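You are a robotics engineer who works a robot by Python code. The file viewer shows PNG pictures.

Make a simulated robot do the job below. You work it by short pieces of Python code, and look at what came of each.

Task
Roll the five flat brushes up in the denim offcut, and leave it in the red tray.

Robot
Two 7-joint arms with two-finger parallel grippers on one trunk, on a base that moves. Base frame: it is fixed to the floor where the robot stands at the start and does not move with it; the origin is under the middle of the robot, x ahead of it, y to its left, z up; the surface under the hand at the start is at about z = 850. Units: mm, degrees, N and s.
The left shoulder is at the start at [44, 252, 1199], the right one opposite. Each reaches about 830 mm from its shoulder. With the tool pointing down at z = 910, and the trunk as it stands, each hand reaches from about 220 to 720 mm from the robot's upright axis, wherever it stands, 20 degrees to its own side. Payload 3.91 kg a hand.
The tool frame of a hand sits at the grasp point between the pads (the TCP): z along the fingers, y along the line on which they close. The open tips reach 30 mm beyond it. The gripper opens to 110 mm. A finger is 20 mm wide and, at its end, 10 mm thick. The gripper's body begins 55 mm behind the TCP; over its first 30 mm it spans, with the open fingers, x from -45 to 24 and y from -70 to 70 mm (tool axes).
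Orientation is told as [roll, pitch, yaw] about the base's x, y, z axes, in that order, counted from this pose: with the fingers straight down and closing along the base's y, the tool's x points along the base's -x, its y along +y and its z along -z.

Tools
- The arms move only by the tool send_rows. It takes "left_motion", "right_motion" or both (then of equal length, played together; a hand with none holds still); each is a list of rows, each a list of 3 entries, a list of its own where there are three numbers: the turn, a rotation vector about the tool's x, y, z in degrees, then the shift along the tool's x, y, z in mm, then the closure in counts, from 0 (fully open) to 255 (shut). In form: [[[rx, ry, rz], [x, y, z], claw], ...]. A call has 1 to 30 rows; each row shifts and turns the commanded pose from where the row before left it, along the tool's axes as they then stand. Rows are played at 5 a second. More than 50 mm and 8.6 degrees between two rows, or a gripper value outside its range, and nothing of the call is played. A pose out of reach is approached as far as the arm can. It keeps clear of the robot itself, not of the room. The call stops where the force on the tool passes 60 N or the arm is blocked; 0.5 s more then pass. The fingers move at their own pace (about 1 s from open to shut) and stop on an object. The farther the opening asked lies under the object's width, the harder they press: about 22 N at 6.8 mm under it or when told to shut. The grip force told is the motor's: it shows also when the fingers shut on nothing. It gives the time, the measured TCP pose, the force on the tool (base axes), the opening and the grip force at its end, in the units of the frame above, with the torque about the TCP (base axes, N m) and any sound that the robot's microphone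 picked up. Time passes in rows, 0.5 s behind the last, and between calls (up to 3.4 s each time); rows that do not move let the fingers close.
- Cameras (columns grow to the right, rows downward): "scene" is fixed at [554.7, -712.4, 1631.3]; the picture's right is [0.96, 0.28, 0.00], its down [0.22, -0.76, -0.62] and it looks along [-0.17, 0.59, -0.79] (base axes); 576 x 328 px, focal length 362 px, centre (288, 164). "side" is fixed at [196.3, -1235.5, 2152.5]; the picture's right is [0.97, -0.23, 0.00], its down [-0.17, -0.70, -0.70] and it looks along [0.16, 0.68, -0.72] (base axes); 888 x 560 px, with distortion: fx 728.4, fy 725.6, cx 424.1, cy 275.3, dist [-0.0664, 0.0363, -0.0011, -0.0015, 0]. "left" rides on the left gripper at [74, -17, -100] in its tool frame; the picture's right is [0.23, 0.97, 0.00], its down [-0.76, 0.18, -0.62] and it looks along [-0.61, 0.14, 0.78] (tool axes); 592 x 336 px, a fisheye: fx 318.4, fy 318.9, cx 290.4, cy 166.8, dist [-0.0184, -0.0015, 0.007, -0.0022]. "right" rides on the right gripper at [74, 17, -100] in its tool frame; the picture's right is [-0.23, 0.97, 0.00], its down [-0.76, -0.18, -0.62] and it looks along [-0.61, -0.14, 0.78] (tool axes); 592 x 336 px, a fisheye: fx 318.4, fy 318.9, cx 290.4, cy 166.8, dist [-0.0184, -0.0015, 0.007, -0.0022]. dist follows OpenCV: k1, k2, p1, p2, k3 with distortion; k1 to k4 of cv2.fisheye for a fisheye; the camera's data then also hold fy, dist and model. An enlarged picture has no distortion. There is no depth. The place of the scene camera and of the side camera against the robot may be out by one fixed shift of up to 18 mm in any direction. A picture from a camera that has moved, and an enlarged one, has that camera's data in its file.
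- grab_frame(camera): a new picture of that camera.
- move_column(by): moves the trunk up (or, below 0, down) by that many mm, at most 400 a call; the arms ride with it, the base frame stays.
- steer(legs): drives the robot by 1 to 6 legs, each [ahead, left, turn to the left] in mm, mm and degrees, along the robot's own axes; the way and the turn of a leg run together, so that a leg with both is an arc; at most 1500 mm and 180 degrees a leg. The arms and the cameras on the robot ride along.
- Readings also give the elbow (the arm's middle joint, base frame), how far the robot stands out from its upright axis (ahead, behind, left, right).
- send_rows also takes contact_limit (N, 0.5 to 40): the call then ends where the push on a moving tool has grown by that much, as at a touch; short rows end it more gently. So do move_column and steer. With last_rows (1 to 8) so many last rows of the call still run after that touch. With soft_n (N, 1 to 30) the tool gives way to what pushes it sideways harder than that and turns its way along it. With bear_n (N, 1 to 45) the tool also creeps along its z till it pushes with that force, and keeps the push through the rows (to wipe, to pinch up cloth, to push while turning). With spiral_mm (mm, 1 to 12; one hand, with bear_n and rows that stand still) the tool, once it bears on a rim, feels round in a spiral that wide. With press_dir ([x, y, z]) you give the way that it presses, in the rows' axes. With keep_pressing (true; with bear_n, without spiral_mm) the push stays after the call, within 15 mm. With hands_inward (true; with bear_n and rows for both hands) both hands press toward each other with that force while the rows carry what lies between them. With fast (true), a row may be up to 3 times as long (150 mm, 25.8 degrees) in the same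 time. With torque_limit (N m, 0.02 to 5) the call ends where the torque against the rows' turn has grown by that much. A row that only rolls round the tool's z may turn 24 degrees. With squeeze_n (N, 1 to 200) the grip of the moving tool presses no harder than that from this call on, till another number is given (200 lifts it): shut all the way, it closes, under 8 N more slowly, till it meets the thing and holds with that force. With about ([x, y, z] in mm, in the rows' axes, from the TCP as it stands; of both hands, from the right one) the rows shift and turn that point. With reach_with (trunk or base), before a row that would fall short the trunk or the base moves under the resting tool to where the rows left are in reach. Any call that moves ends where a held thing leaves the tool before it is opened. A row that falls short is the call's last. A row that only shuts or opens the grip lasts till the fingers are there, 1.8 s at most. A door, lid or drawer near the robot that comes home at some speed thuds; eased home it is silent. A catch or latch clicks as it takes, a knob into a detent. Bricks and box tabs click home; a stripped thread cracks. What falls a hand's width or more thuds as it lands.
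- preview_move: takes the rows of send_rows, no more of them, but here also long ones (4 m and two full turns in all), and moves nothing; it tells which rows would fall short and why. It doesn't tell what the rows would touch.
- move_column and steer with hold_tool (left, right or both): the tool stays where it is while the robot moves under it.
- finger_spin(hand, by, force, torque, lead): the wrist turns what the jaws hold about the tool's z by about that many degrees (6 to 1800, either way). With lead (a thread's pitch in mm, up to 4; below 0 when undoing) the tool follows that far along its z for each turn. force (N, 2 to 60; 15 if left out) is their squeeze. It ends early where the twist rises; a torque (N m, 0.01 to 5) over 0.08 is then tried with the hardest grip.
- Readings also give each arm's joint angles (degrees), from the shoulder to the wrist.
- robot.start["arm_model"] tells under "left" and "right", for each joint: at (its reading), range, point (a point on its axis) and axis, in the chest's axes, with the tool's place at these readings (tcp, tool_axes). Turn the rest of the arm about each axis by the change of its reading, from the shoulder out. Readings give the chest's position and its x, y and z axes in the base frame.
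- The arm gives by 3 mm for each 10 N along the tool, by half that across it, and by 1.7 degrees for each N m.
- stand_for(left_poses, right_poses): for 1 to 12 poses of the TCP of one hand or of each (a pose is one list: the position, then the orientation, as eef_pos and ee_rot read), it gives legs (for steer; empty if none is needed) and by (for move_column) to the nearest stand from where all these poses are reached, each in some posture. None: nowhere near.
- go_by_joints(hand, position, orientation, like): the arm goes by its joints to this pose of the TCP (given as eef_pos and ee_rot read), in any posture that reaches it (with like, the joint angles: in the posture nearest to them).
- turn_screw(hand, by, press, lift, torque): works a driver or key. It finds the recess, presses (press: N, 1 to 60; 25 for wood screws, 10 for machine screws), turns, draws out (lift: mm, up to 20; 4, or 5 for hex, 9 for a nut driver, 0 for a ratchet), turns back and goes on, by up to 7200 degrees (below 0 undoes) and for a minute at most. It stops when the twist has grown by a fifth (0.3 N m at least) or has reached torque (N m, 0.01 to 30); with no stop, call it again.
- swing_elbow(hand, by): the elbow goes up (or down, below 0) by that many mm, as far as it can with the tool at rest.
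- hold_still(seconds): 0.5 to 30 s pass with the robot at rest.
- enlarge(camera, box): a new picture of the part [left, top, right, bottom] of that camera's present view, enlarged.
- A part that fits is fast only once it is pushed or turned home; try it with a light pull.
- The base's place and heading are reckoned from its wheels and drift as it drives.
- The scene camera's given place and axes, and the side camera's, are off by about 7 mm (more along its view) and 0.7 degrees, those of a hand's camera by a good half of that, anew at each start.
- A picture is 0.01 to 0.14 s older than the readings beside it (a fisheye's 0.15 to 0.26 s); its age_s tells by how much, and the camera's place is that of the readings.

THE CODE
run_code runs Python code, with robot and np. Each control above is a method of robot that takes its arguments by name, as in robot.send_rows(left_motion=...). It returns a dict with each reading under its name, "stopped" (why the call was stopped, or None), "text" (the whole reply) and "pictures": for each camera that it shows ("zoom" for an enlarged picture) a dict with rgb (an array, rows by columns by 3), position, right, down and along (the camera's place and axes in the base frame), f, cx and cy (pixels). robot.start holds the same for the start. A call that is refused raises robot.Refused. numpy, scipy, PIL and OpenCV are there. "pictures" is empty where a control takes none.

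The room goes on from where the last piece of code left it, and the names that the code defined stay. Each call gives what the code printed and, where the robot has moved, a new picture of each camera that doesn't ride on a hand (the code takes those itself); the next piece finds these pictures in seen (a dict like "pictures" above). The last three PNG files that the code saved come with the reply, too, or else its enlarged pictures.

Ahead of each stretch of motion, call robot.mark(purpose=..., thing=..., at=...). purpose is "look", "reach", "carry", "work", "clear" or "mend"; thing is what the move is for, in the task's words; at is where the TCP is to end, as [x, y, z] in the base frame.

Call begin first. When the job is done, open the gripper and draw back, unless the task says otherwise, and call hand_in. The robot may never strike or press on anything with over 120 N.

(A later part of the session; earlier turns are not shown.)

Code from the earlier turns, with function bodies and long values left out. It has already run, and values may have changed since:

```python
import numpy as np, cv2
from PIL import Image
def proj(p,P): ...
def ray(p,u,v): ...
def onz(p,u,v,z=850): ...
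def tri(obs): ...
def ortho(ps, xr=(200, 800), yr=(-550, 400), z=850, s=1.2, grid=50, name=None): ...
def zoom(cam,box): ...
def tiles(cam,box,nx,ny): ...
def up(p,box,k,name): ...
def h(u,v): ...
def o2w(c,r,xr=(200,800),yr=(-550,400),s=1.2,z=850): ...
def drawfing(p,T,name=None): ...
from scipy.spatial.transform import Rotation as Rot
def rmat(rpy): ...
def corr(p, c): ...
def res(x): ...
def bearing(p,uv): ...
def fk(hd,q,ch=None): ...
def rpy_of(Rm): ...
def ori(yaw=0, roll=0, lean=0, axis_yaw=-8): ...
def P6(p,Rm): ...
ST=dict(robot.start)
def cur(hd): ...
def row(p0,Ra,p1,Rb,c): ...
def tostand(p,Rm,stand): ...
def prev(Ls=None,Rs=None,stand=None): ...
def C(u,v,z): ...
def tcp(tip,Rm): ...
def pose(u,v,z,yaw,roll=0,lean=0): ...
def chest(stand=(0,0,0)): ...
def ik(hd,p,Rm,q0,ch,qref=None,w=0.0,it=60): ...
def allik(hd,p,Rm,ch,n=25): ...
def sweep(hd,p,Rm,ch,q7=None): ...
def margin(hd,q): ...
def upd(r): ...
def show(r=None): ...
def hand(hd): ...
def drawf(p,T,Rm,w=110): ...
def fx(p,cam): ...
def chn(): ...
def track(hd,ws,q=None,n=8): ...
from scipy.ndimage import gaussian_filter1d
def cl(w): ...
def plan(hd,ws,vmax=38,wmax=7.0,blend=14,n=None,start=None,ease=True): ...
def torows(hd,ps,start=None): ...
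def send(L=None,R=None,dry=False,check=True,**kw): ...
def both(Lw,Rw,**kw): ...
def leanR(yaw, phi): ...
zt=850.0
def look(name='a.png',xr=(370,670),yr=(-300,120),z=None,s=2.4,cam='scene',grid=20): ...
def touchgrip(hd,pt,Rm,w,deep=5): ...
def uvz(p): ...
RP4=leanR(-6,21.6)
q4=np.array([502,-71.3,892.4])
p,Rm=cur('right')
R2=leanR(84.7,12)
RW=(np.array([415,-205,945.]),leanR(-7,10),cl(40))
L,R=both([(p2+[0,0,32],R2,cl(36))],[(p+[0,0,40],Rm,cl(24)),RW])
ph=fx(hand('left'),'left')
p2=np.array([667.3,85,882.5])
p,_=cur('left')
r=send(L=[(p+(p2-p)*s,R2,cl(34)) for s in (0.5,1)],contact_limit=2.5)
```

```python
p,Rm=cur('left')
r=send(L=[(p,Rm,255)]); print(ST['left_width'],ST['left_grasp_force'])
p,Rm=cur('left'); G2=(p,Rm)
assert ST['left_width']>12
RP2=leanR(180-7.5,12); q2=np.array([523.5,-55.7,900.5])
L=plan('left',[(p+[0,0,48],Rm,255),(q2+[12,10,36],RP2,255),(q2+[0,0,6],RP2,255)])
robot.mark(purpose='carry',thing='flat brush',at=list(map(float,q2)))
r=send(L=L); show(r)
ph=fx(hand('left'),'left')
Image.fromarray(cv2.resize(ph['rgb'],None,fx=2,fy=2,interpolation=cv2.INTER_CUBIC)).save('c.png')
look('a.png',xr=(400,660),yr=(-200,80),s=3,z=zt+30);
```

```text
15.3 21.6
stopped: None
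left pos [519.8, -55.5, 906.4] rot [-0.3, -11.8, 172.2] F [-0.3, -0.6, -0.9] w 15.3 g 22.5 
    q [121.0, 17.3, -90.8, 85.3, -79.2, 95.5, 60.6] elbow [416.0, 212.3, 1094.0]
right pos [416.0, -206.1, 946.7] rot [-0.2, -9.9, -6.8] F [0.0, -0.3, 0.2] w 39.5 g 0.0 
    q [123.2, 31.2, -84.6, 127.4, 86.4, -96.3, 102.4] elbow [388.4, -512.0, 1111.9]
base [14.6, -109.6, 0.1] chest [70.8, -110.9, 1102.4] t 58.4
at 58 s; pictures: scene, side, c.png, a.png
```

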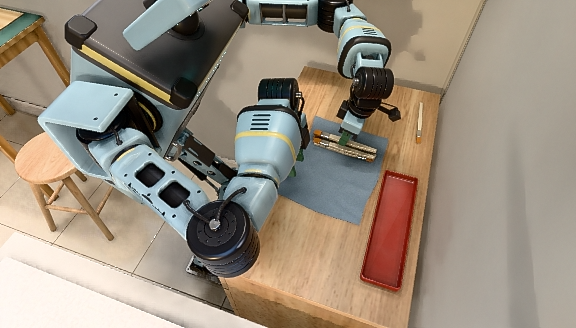

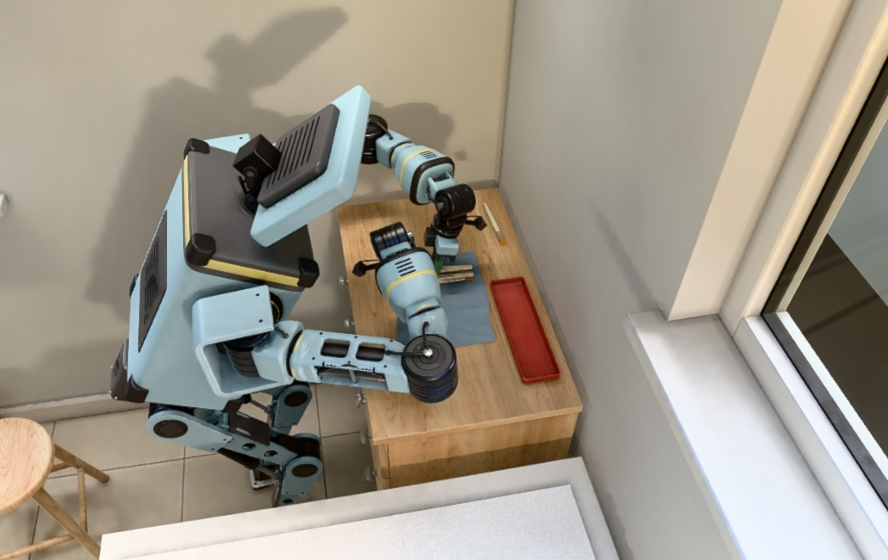

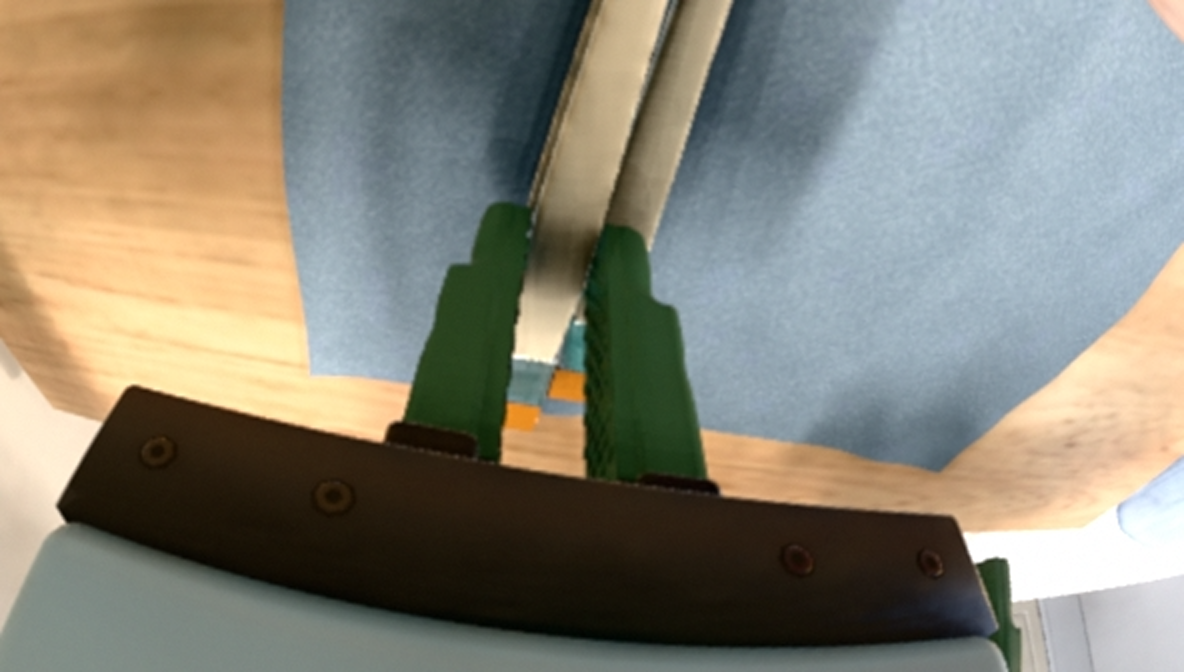

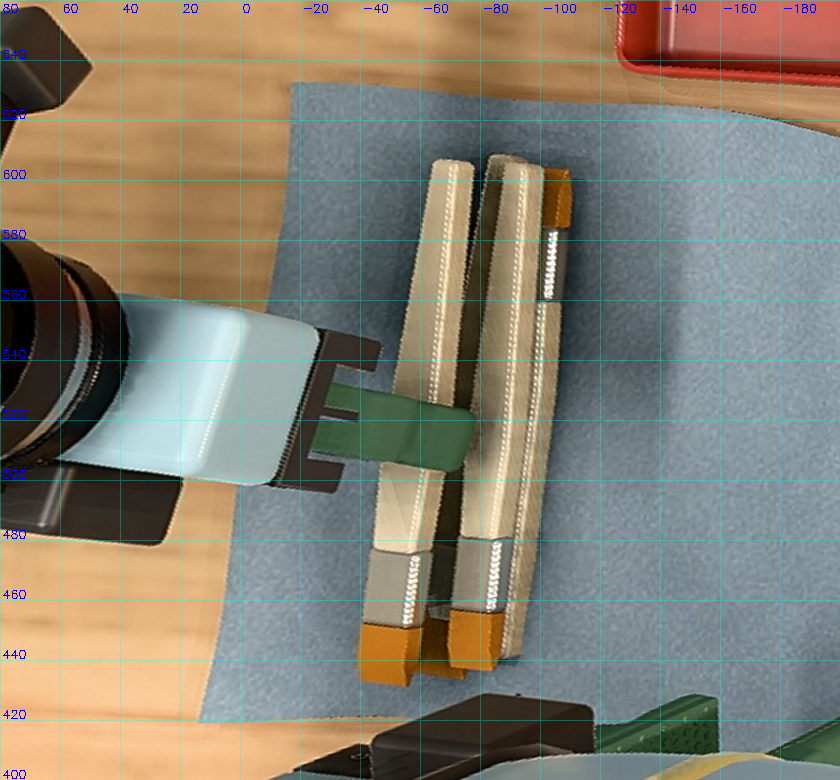

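```python
q2=np.array([521,-54.3,900.3])
r=send(L=[(q2+[0,0,2.5],RP2,255),(q2,RP2,255),(q2,RP2,255)],contact_limit=2.0); show(r)
p,Rm=cur('left')
r=send(L=[(p,Rm,cl(25)),(p,Rm,cl(25))])
R1=Rot.from_euler('y',-4.5,degrees=True).as_matrix()@leanR(90.3,10); p1=np.array([712.7,97,882.0]); print(R1[:,2])
robot.mark(purpose='reach',thing='flat brush',at=list(map(float,p1)))
L=plan('left',[(p+[0,0,32],Rm,cl(25)),(p1+[-14,-12,56],R1,cl(30)),(p1+[-1,0,30],R1,cl(30))])
r=send(L=L); show(r); print(ST['stands out'])
ph=fx(hand('left'),'left')
ortho(ph,z=zt+7,s=3,xr=(660,800),yr=(-10,220),grid=20,name='b.png');
look('a.png',xr=(400,660),yr=(-200,80),s=3,z=zt+17);
```

```text
stopped: stopped in row 3 (left hand): the force on the tool changed by as much as was asked; the commanded pose now lies on the row's line, as far along as the tool got
left pos [522.5, -55.9, 899.5] rot [0.0, -12.3, 172.7] F [-1.1, -0.6, 0.6] w 15.3 g 21.9 
    q [120.3, 17.2, -91.0, 84.4, -79.3, 95.2, 60.2] elbow [416.7, 210.8, 1091.2]
right pos [416.0, -206.2, 946.7] rot [-0.2, -9.9, -6.8] F [-0.2, 0.9, 0.8] w 39.5 g 0.1 
    q [123.2, 31.2, -84.6, 127.4, 86.4, -96.3, 102.4] elbow [388.4, -512.0, 1111.9]
base [14.6, -109.6, 0.1] chest [70.8, -111.0, 1102.4] t 59.7
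[ 0.1  0.2 -1. ]
stopped: None
left pos [712.4, 96.9, 910.2] rot [-4.5, -10.1, 90.9] F [-0.1, 0.5, -0.5] w 30.6 g 0.1 
    q [122.5, 14.4, -94.6, 45.1, -96.5, 90.0, -58.7] elbow [418.0, 196.6, 1101.8]
right pos [416.1, -206.1, 946.7] rot [-0.2, -9.9, -6.8] F [-0.7, 0.9, -0.6] w 39.5 g 0.1 
    q [123.2, 31.2, -84.6, 127.4, 86.4, -96.3, 102.4] elbow [388.4, -512.0, 1111.9]
base [14.6, -109.6, 0.1] chest [70.9, -110.9, 1102.4] t 64.0
[748.0, 305.0, 375.0, 462.0]
at 64 s; pictures: scene, side, b.png, a.png
```

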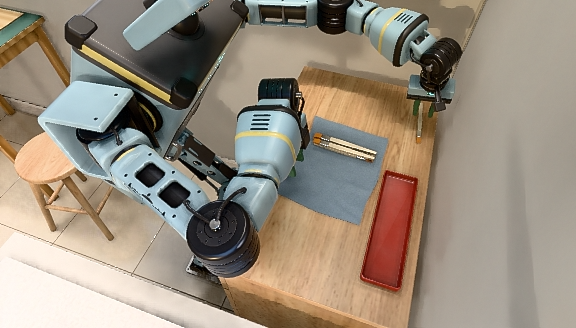

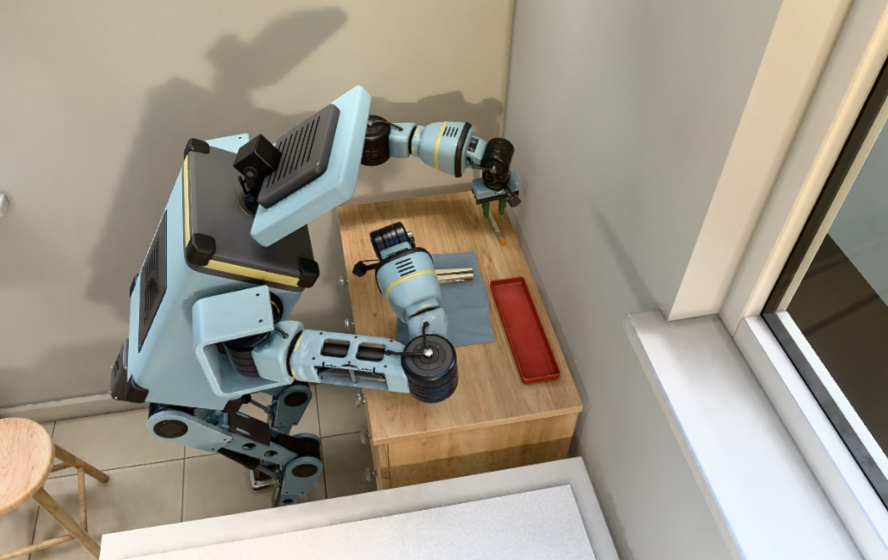

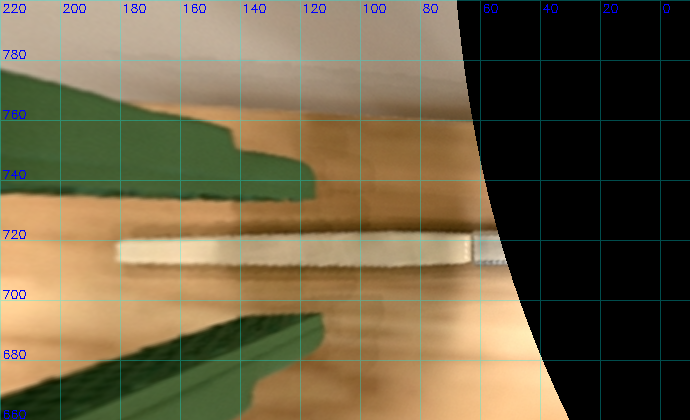

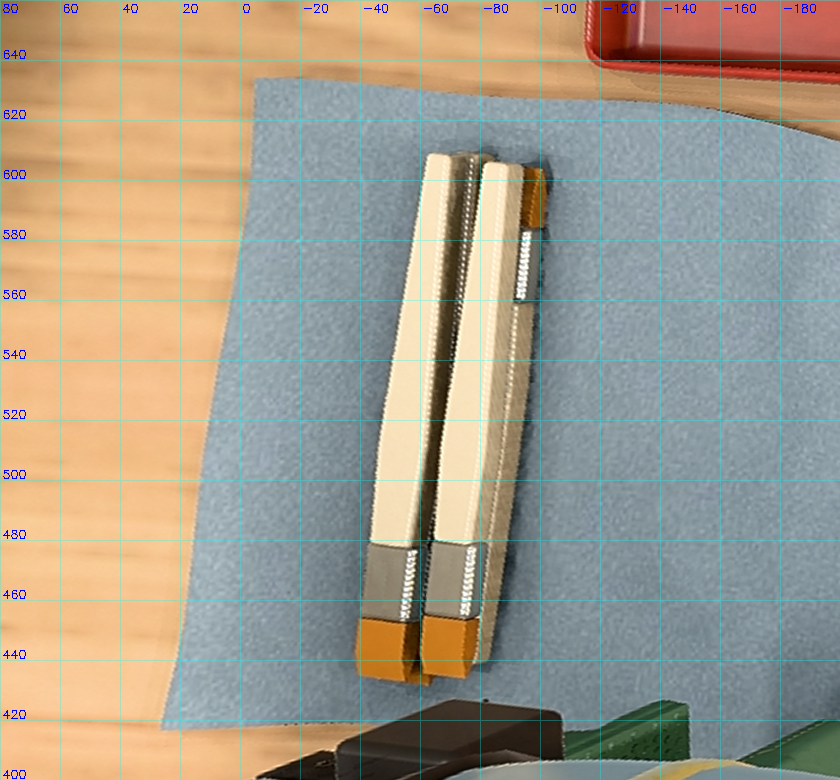

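```python
R1=Rot.from_euler('y',-4.0,degrees=True).as_matrix()@leanR(90.4,10); p1=np.array([714.9,96,882.5])
touchgrip('left',p1,R1,28)
G1=cur('left')
Image.fromarray(cv2.resize(hand('left')['rgb'],None,fx=2,fy=2,interpolation=cv2.INTER_CUBIC)).save('c.png')
```

```text
touch: stopped in row 8 (left hand): the force on the tool changed by as much as was asked; the commanded pose now lies on the row's line, as far along as the tool got [713.5, 94.4, 882.2] [0.6, 0.0, 0.4]
stopped: None
left pos [713.4, 94.4, 882.2] rot [-4.0, -9.9, 90.9] F [0.0, 0.5, 0.4] w 10.6 g 21.7 
    q [120.0, 12.9, -95.0, 42.5, -97.0, 87.8, -59.5] elbow [420.2, 186.4, 1086.7]
right pos [416.1, -206.2, 946.7] rot [-0.2, -9.9, -6.8] F [-0.3, 0.5, 1.0] w 39.5 g 0.0 
    q [123.2, 31.2, -84.6, 127.4, 86.4, -96.3, 102.4] elbow [388.4, -512.0, 1111.9]
base [14.6, -109.6, 0.1] chest [70.8, -111.0, 1102.4] t 67.6
at 68 s; pictures: scene, side, c.png
```

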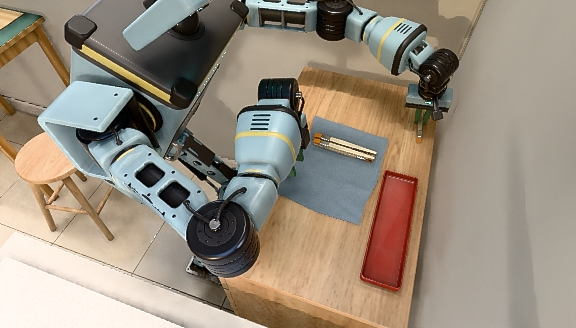

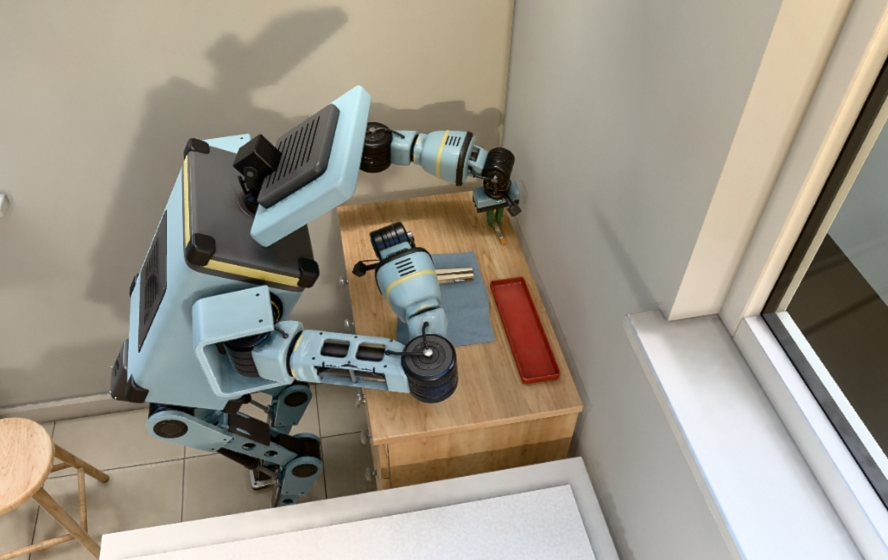

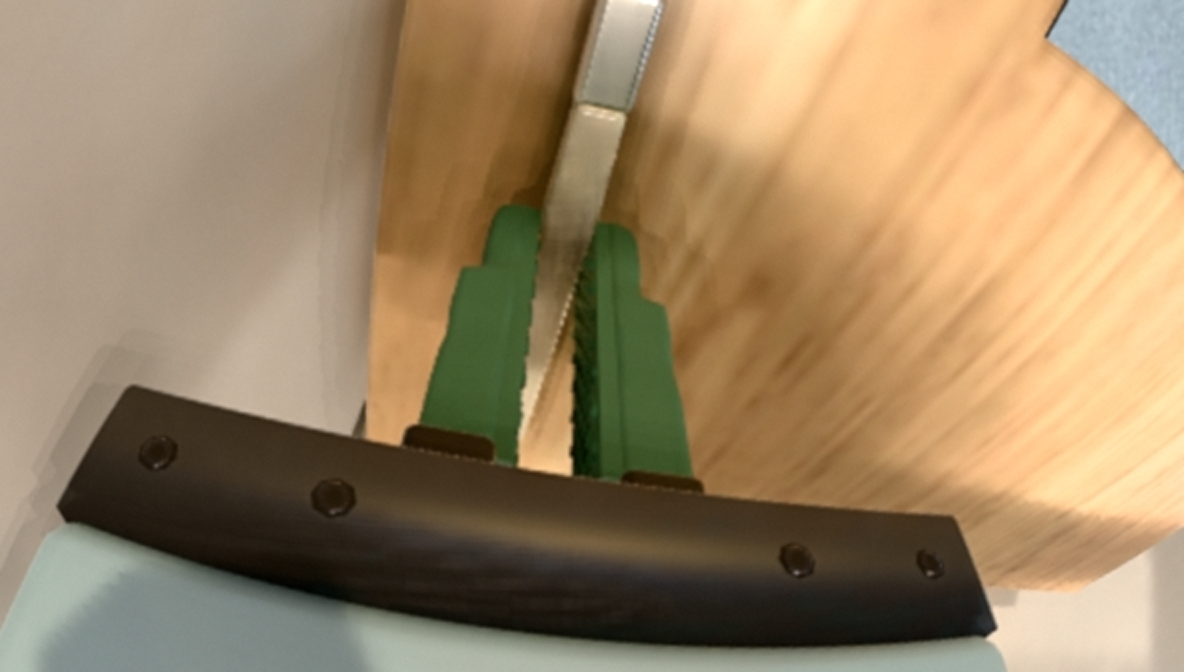

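```python
p,Rm=cur('left')
RP1=leanR(173.5,10); q1=np.array([525.5,-66.0,901.5])
L=plan('left',[(p+[-6,0,48],Rm,255),(q1+[12,10,36],RP1,255),(q1+[0,0,5],RP1,255)])
robot.mark(purpose='carry',thing='flat brush',at=list(map(float,q1)))
r=send(L=L); show(r)
ph=fx(hand('left'),'left')
Image.fromarray(cv2.resize(ph['rgb'],None,fx=2,fy=2,interpolation=cv2.INTER_CUBIC)).save('c.png')
look('a.png',xr=(400,660),yr=(-200,80),s=3,z=zt+32);
```

```text
stopped: None
left pos [524.1, -66.5, 906.4] rot [0.0, -10.1, 173.5] F [1.1, 0.3, -0.3] w 10.5 g 22.1 
    q [118.9, 15.9, -87.7, 84.3, -82.7, 96.5, 62.5] elbow [417.0, 204.3, 1088.5]
right pos [416.0, -206.2, 946.7] rot [-0.2, -9.9, -6.8] F [-0.1, 0.5, -0.4] w 39.5 g 0.1 
    q [123.2, 31.2, -84.6, 127.4, 86.4, -96.3, 102.4] elbow [388.4, -512.0, 1111.9]
base [14.6, -109.6, 0.1] chest [70.8, -111.0, 1102.4] t 71.3
at 71 s; pictures: scene, side, c.png, a.png
```

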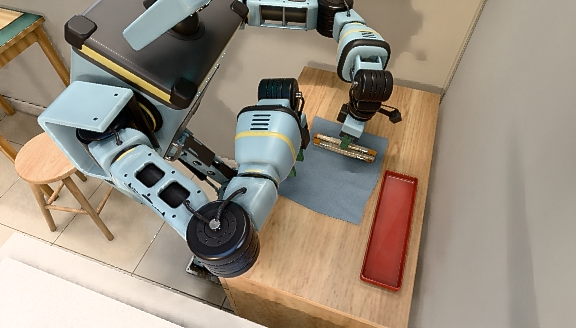

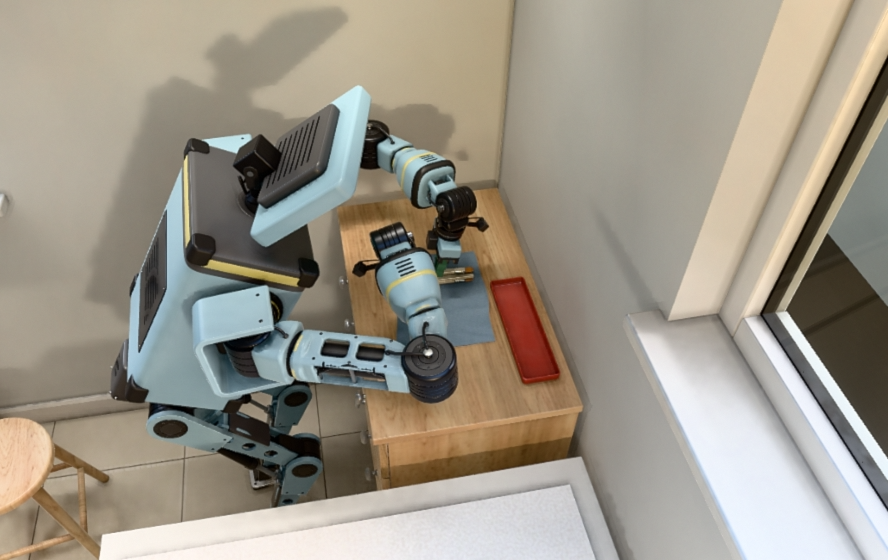

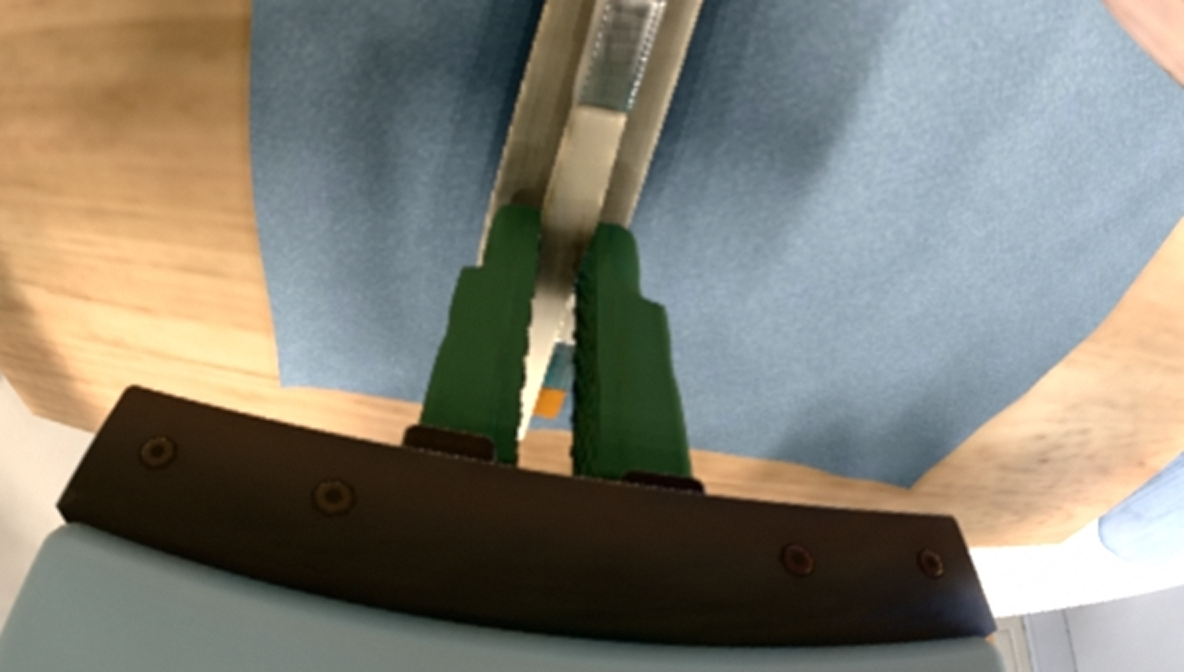

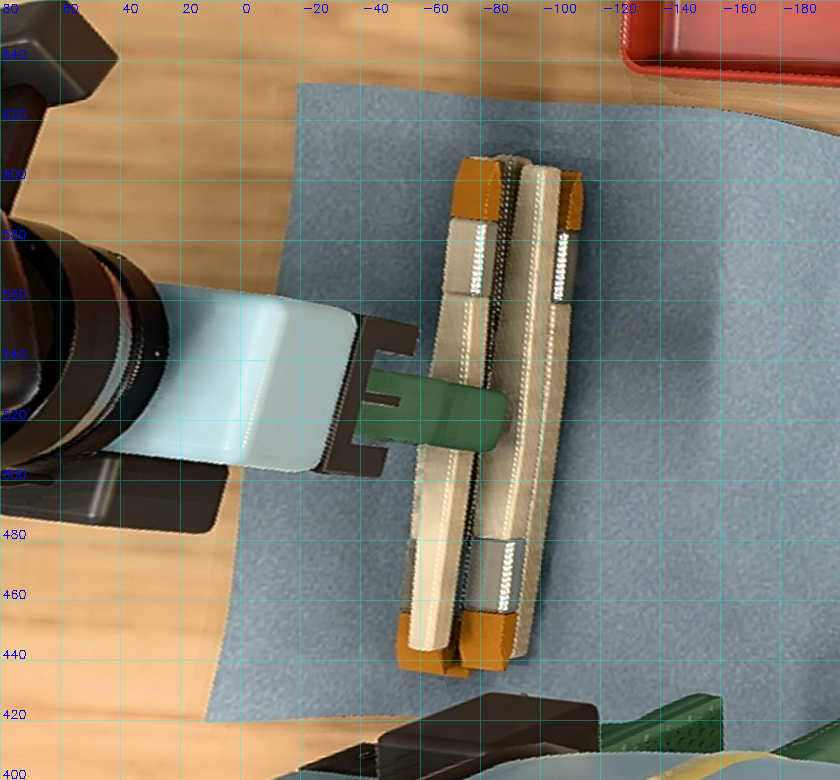

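```python
q1=np.array([523,-64.0,901.3])
r=send(L=[(q1+[0,0,2.5],RP1,255),(q1,RP1,255),(q1,RP1,255)],contact_limit=2.0); show(r)
p,Rm=cur('left')
robot.mark(purpose='clear',thing='flat brush',at=list(map(float,p+[0,0,25])))
r=send(L=[(p,Rm,cl(21)),(p,Rm,cl(21))]); show(r)
ph=fx(hand('left'),'left')
Image.fromarray(cv2.resize(ph['rgb'],None,fx=2,fy=2,interpolation=cv2.INTER_CUBIC)).save('c.png')
look('a.png',xr=(370,660),yr=(-300,80),s=2.8,z=zt+1);
ortho([fx(hand('right'),'right'),ph],z=zt+1,s=2.8,xr=(370,660),yr=(-300,80),grid=20,name='b.png');
```

```text
stopped: None
left pos [525.0, -63.1, 900.8] rot [-0.4, -9.7, 173.5] F [-0.1, 0.2, 0.6] w 10.5 g 22.3 
    q [118.5, 16.6, -88.1, 85.4, -83.4, 96.0, 62.7] elbow [416.2, 208.3, 1080.1]
right pos [416.1, -206.2, 946.7] rot [-0.2, -9.9, -6.8] F [0.0, -0.1, 0.4] w 39.5 g 0.1 
    q [123.2, 31.2, -84.6, 127.4, 86.4, -96.3, 102.4] elbow [388.4, -512.0, 1111.9]
base [14.6, -109.6, 0.1] chest [70.8, -111.0, 1102.4] t 72.0
stopped: None
left pos [523.9, -62.2, 900.5] rot [-0.4, -9.7, 173.4] F [-0.4, -0.2, 1.3] w 20.7 g 0.2 
    q [118.5, 16.6, -88.1, 85.4, -83.5, 95.9, 62.7] elbow [416.2, 208.3, 1080.1]
right pos [416.0, -206.2, 946.7] rot [-0.2, -9.9, -6.8] F [-0.5, -0.1, 0.0] w 39.5 g 0.1 
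    q [123.2, 31.2, -84.6, 127.4, 86.4, -96.3, 102.4] elbow [388.4, -512.0, 1111.9]
base [14.6, -109.6, 0.1] chest [70.8, -111.0, 1102.4] t 73.0
at 74 s; pictures: scene, side, c.png, a.png, b.png
```

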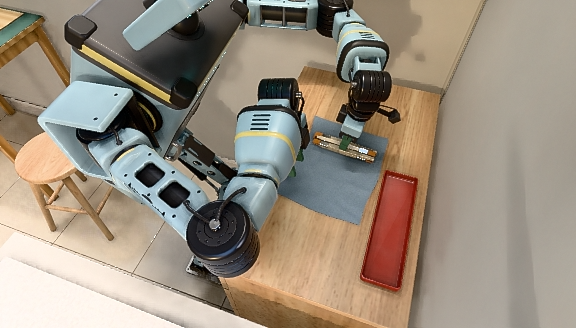

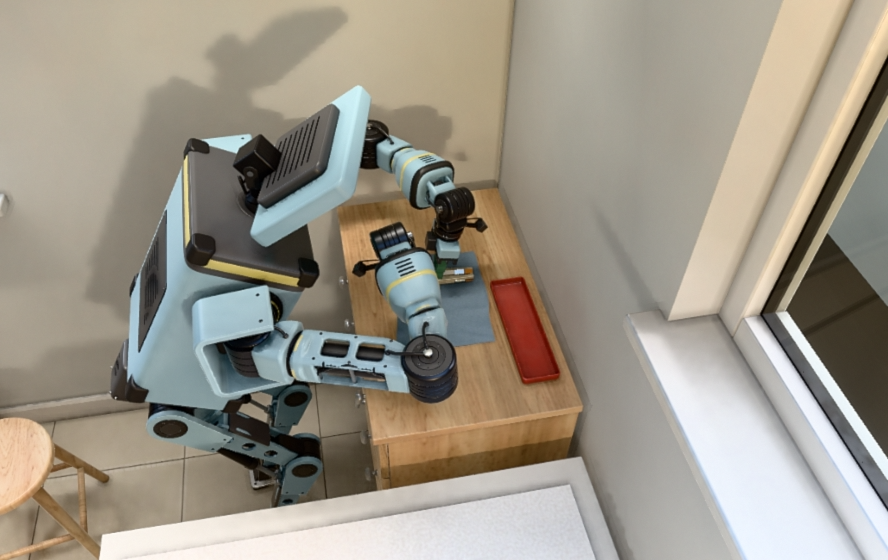

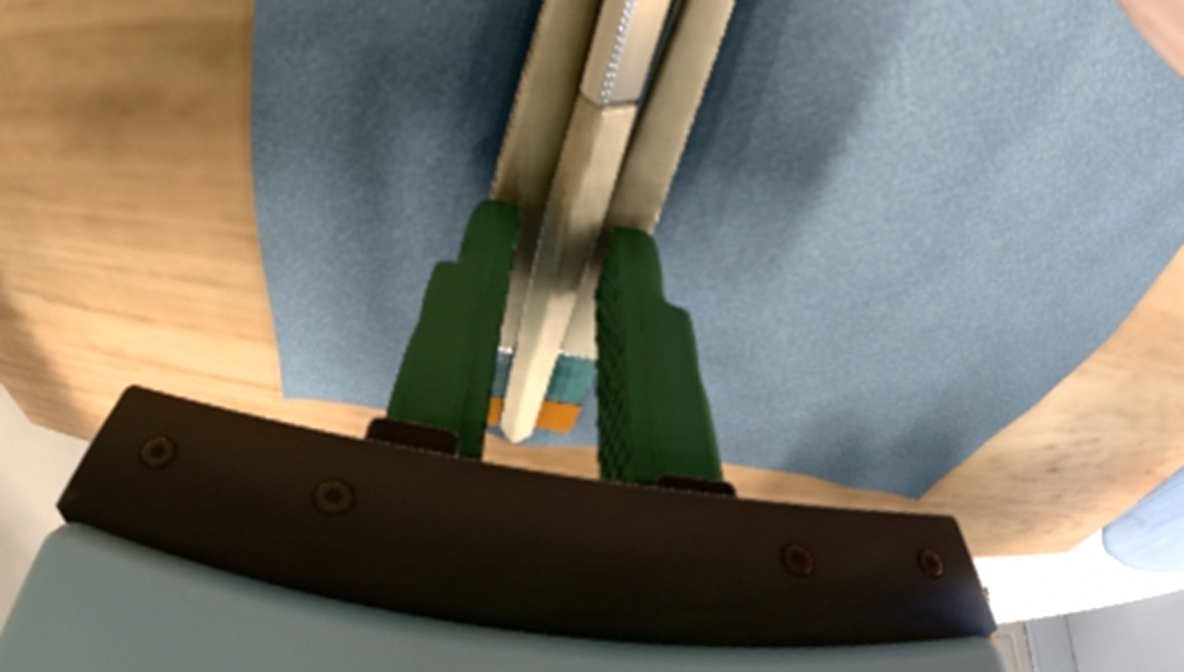

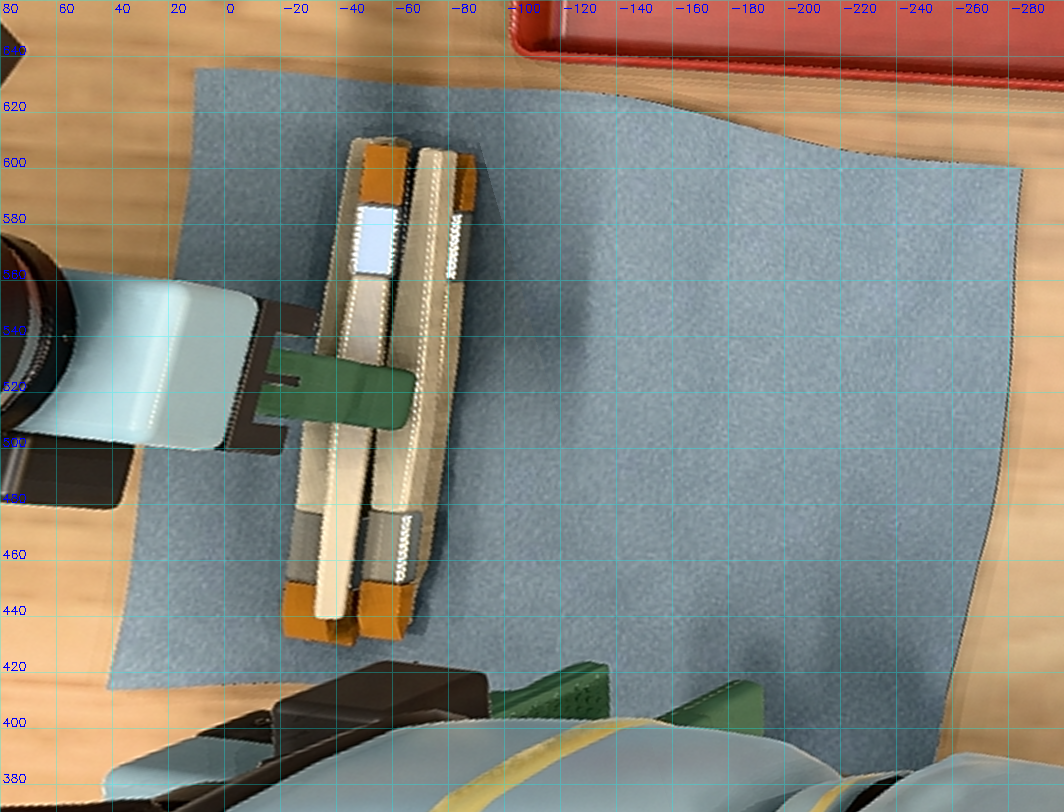

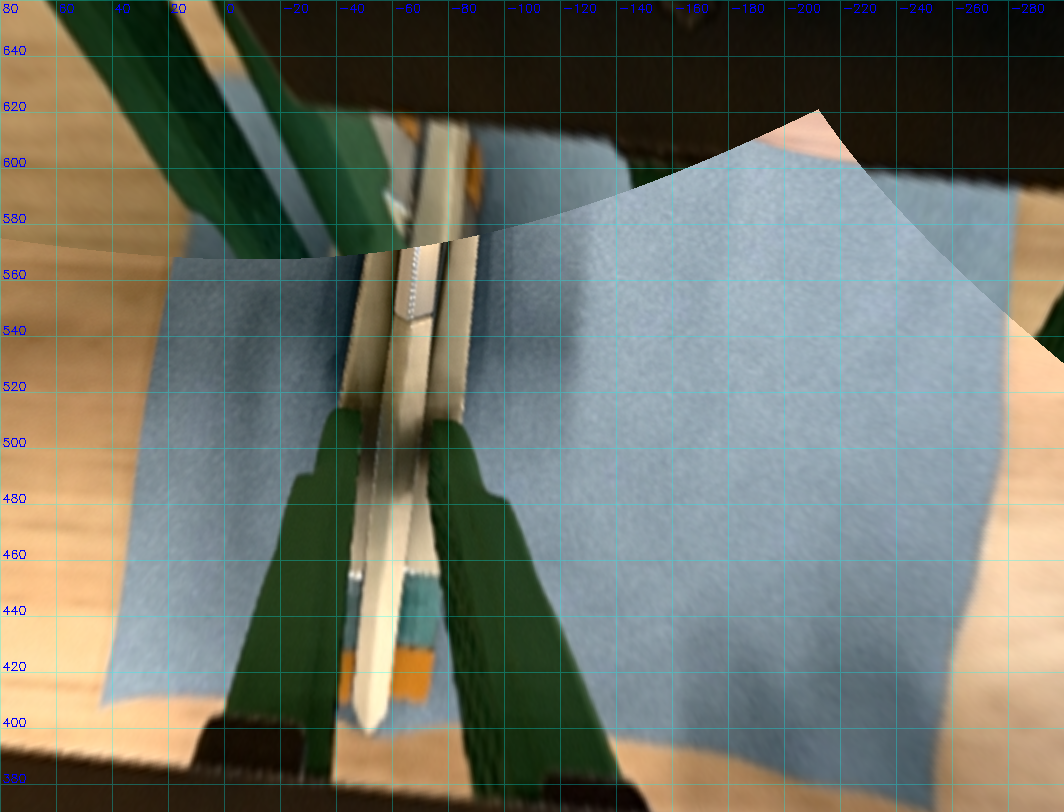

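```python
im=look(None,xr=(390,660),yr=(-310,-190),s=6,z=zt+1,grid=0)
f=cv2.GaussianBlur(im.astype(np.float32),(0,0),1.5); d=f[...,0]-f[...,2]
ys=[]
for r_ in range(im.shape[0]):
    row_=d[r_]; idx=np.where((row_[:-1]<25)&(row_[1:]>=25))[0]
    if len(idx):
        i=idx[-1]; ys.append((660-r_/6,-190-(i+(25-row_[i])/(row_[i+1]-row_[i]))/6))
ys=np.array(ys); ys=ys[(ys[:,0]<597)]
sl=gaussian_filter1d(ys[:,1],14,order=1)*6
print(np.c_[ys[::24,0],ys[::24,1],sl[::24]*100].T)
AX=-7.0
vv=np.array([np.cos(np.radians(AX)),np.sin(np.radians(AX)),0]); uu=np.array([vv[1],-vv[0],0]); O=np.array([526,25.5,0.])
for P_ in ((635,10.5),(583,15),(520,27),(468,33.5),(415,41.5),(600,-284.5),(550,-281),(490,-276),(440,-266),(390,-255),(520,-46),(520,-82)): print(P_,uvz(np.r_[P_,zt]))
YF=180+AX; YN=AX
for lf,ln,dv in ((0,0,58),(3,-3,58),(5,-5,58),(8,-8,58),(0,-10,58)):
    Ls=[pose(90,10,50,YF,0,10),pose(10,dv,40,YF,0,lf),pose(10,dv,0,YF,0,lf),pose(40,dv,60,YF,0,lf),pose(125,dv,30,YF,10,lf)]
    Rs=[pose(200,-80,60,YN,0,-10),pose(10,-dv,40,YN,0,ln),pose(10,-dv,0,YN,0,ln),pose(40,-dv,60,YN,0,ln),pose(125,-dv,30,YN,10,ln)]
    print(lf,ln,dv,prev(Ls,Rs))
```

```text
[[ 596.8  592.8  588.8  584.8  580.8  576.8  572.8  568.8  564.8  560.8  556.8  552.8  548.8  544.8  540.8  536.8  532.8  528.8  524.8  520.8  516.8  512.8
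   508.8  504.8  500.8  496.8  492.8  488.8  484.8  480.8  476.8  472.8  468.8  464.8  460.8  456.8  452.8  448.8  444.8  440.8  436.8  432.8  428.8  424.8
   420.8  416.8  412.8  408.8  404.8  400.8  396.8  392.8]
 [-284.7 -284.3 -283.9 -283.6 -283.3 -283.1 -282.8 -282.6 -282.4 -282.2 -282.  -281.9 -281.7 -281.6 -281.4 -281.3 -281.1 -280.9 -280.5 -280.1 -279.7 -279.3
  -278.8 -278.3 -277.8 -277.4 -276.9 -276.3 -275.6 -274.9 -274.2 -273.2 -272.2 -271.1 -270.1 -269.  -268.1 -267.1 -266.2 -265.3 -264.3 -263.3 -262.3 -261.3
  -260.1 -259.2 -258.3 -257.5 -256.9 -256.3 -255.5 -254.9]
 [   0.3    9.6    8.4    8.1    6.8    5.9    6.1    5.1    4.7    4.     3.3    3.6    4.     3.8    3.9    4.3    5.7    7.2    8.9   10.4   10.8   11.4
    12.    11.7   12.2   12.3   13.    16.3   17.4   18.5   21.3   23.7   25.3   26.2   27.1   25.4   24.    23.3   22.2   24.4   24.6   24.6   26.    26.7
    25.5   23.8   20.7   16.6   15.8   16.4    1.8 -140.3]]
(635, 10.5) [  1.6 110.    0. ]
(583, 15) [ 3.5 57.9  0. ]
(520, 27) [-0.8 -6.1  0. ]
(468, 33.5) [ -0.9 -58.5   0. ]
(415, 41.5) [  -2.4 -112.1    0. ]
(600, -284.5) [298.7 111.2   0. ]
(550, -281) [301.3  61.2   0. ]
(490, -276) [303.6   1.    0. ]
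(440, -266) [299.8 -49.8   0. ]
(390, -255) [ 295.  -100.8    0. ]
(520, -46) [71.7  2.8  0. ]
(520, -82) [107.4   7.1   0. ]
0 0 58 left hand would fall short: row 4 (row 4: the arm would meet the other arm; short by 68.0 mm and 0.0 degrees; another posture of the arm reaches the last pose; with reach_with the robot looks for a place from which the rows are in reach)
right hand would fall short: row 2, 3 (row 2: the arm would meet the other arm; short by 5.0 mm and 0.0 degrees; another posture of the arm reaches the last pose; with reach_with the robot looks for a place from which the rows are in reach)
3 -3 58 every row is in reach
5 -5 58 every row is in reach
8 -8 58 every row is in reach
0 -10 58 every row is in reach
at 74 s; pictures: scene, side, 192_zoom.png, 193_zoom.png
```

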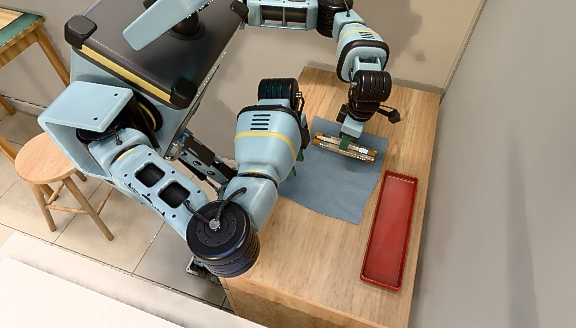

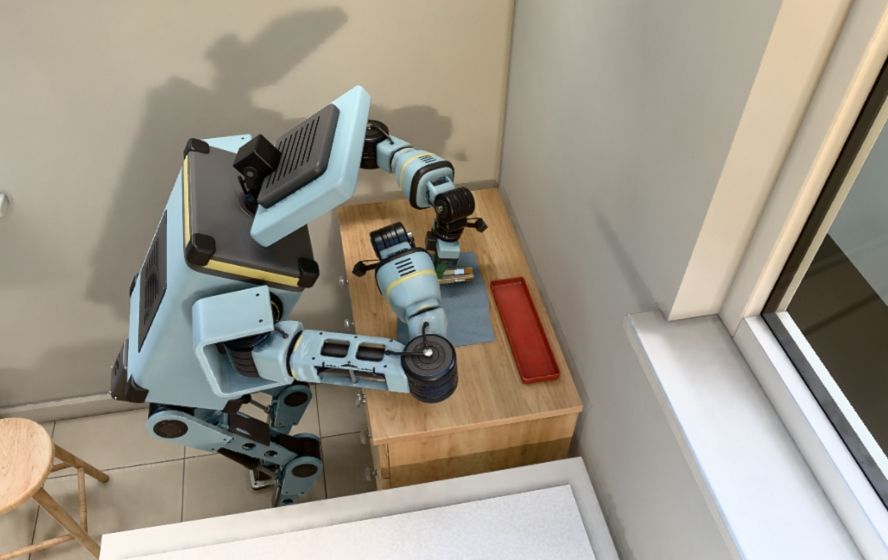

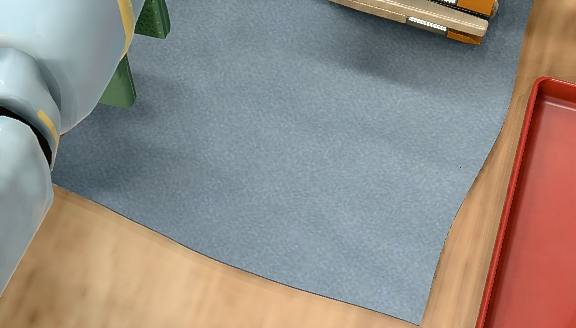

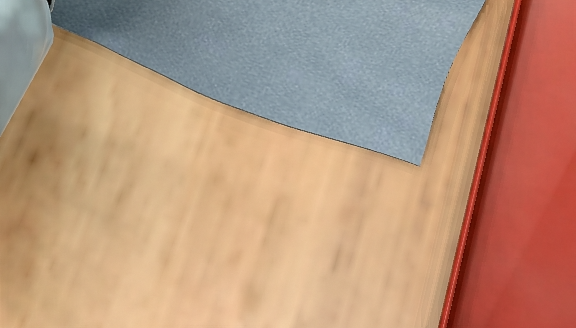

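```python
for lf in (4,8,12):
    track('left',[pose(60,35,55,YF,0,lf),pose(12,60,25,YF,-2,lf),pose(12,60,0,YF,-2,lf)])
q=np.array(ST['left_joint angles']);ch=chn()
for j3 in (-105,-120):
    qr=q.copy()
    for i in range(30):
        qr[2]+=0.5*(j3-qr[2]); qr,e,pts=ik('left',*cur('left'),qr,ch)
    print(j3,qr,pts[3]); track('left',[pose(60,35,55,YF,0,5),pose(12,60,0,YF,-2,5),pose(125,60,30,YF,0,5),pose(290,60,0,YF,0,5)],qr)
```

```text
[555.5 -38.6 934.9] err 0.0 [121.9  19.6 -86.8  84.4 -85.5  96.   58.2] elbow [ 411.4  224.6 1103. ]
   [586.3   7.1 904.9] err 0.0 [118.9  24.2 -87.4  80.3 -87.3  92.8  49.2] elbow [ 403.8  250.1 1085.9]
   [586.3   7.1 879.9] err 0.0 [116.8  24.1 -88.5  80.1 -88.9  90.6  48.9] elbow [ 403.4  249.8 1073.7]
   [557.6 -38.8 934.7] err 0.0 [121.6  17.9 -86.6  79.9 -82.8  98.5  55.8] elbow [ 413.8  214.8 1101.5]
   [588.4   6.8 904.7] err 0.0 [118.8  22.1 -87.3  75.4 -84.8  95.7  46.6] elbow [ 407.6  238.3 1084.9]
   [588.4   6.8 879.7] err 0.0 [116.7  22.  -88.3  75.2 -86.2  93.5  46.2] elbow [ 407.2  238.  1072.7]
   [559.6 -39.1 934.3] err 0.0 [121.3  16.  -86.6  75.2 -80.4 101.1  53.5] elbow [ 416.1  204.1 1099.8]
   [590.4   6.5 904.3] err 0.0 [118.6  19.8 -87.3  70.2 -82.5  98.7  44. ] elbow [ 411.2  225.5 1083.9]
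   [590.4   6.5 879.3] err 0.0 [116.5  19.7 -88.3  69.9 -83.8  96.5  43.5] elbow [ 410.8  225.1 1071.6]
-105 [ 130.4   15.3 -105.    85.3  -70.8   83.9   59.7] [ 412.9  201.1 1142.2]
   [556.  -38.6 934.9] err 0.0 [ 133.6   18.2 -103.9   83.3  -72.1   84.9   55.2] elbow [ 406.3  217.1 1159.8]
   [586.8   7.  879.9] err 0.0 [ 127.9   22.3 -106.2   78.9  -75.3   80.4   46.6] elbow [ 405.2  240.7 1125.8]
   [ 572.9 -106.2  909.9] err 0.0 [ 129.6    5.8 -103.9   69.6  -72.6   84.2   54.1] elbow [ 418.8  146.  1139.1]
   [ 552.8 -270.   879.9] err 39.4 [119.6 -21.  -95.5  36.3 -82.3  88.5  54.8] elbow [ 388.    -6.  1085.7]
-120 [ 140.6   11.2 -119.9   85.3  -58.    73.5   54.6] [ 404.1  180.3 1193.2]
   [556.  -38.6 934.9] err 0.0 [ 143.7   14.3 -119.3   83.3  -59.4   74.6   50.5] elbow [ 395.9  197.9 1209.1]
   [586.8   7.  879.9] err 0.0 [ 137.3   18.4 -122.    78.9  -62.4   70.7   42.8] elbow [ 402.5  221.7 1171.4]
   [ 572.9 -106.2  909.9] err 0.0 [ 138.     2.6 -118.2   69.6  -58.7   75.4   50.1] elbow [ 410.2  129.9 1180.1]
   [ 552.8 -270.   879.9] err 37.0 [116.5 -21.  -87.6  36.4 -91.3  91.6  54.9] elbow [ 387.4   -6.1 1073.7]
at 74 s; pictures: none, as the robot has not moved
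```

```python
VF,VN,LF,LN=62,-58,7.5,-3
p,Rm=cur('left')
Lw=[(p+[0,0,28],Rm,cl(21)),(*pose(25,VF-6,48,YF,-2,LF),cl(36)),(*pose(12.5,VF,14,YF,-2,LF),cl(36))]
Rw=[(*pose(60,VN-10,60,YN,0,-6),cl(38)),(*pose(18,VN,45,YN,-2,LN),cl(36)),(*pose(8,VN,14,YN,-2,LN),cl(36))]
L,R=both(Lw,Rw,vmax=32)
robot.mark(purpose='reach',thing='denim offcut',at=list(map(float,pose(12.5,VF,0,YF,-2,LF)[0])))
r=send(L,R); show(r); print(ST['stands out'])
def tips(hd):
    p,Rm=cur(hd); return uvz(p+30*Rm[:,2])
print(tips('left'),tips('right'))
def hands(name='c.png',k=1.6):
    a,b=hand('left'),hand('right')
    Image.fromarray(np.vstack([cv2.resize(q['rgb'],None,fx=k,fy=k,interpolation=cv2.INTER_CUBIC) for q in (a,b)])).save(name)
    return fx(a,'left'),fx(b,'right')
a,b=hands()
o=[ortho(q,z=zt+1,s=3,xr=(390,660),yr=(-70,80),grid=20) for q in (a,b)]
Image.fromarray(np.hstack(o)).save('b.png')
```

```text
stopped: None
left pos [589.4, 5.6, 892.9] rot [2.3, -7.5, 173.0] F [0.7, -1.0, 1.4] w 35.7 g 0.2 
    q [118.0, 22.1, -88.3, 75.4, -85.3, 93.8, 46.6] elbow [405.4, 238.5, 1085.5]
right pos [465.0, 27.0, 895.3] rot [-2.0, -2.9, -7.0] F [0.1, -0.1, -0.1] w 36.0 g 0.0 
    q [118.3, -10.7, -89.2, 76.1, 85.1, -92.8, 93.8] elbow [410.8, -271.8, 1083.8]
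base [14.6, -109.6, 0.1] chest [71.1, -110.4, 1103.3] t 76.4
[690.0, 304.0, 418.0, 316.0]
[13.2 61.4 13.2] [  7.  -59.2  15.4]
at 76 s; pictures: scene, side, c.png, b.png
```

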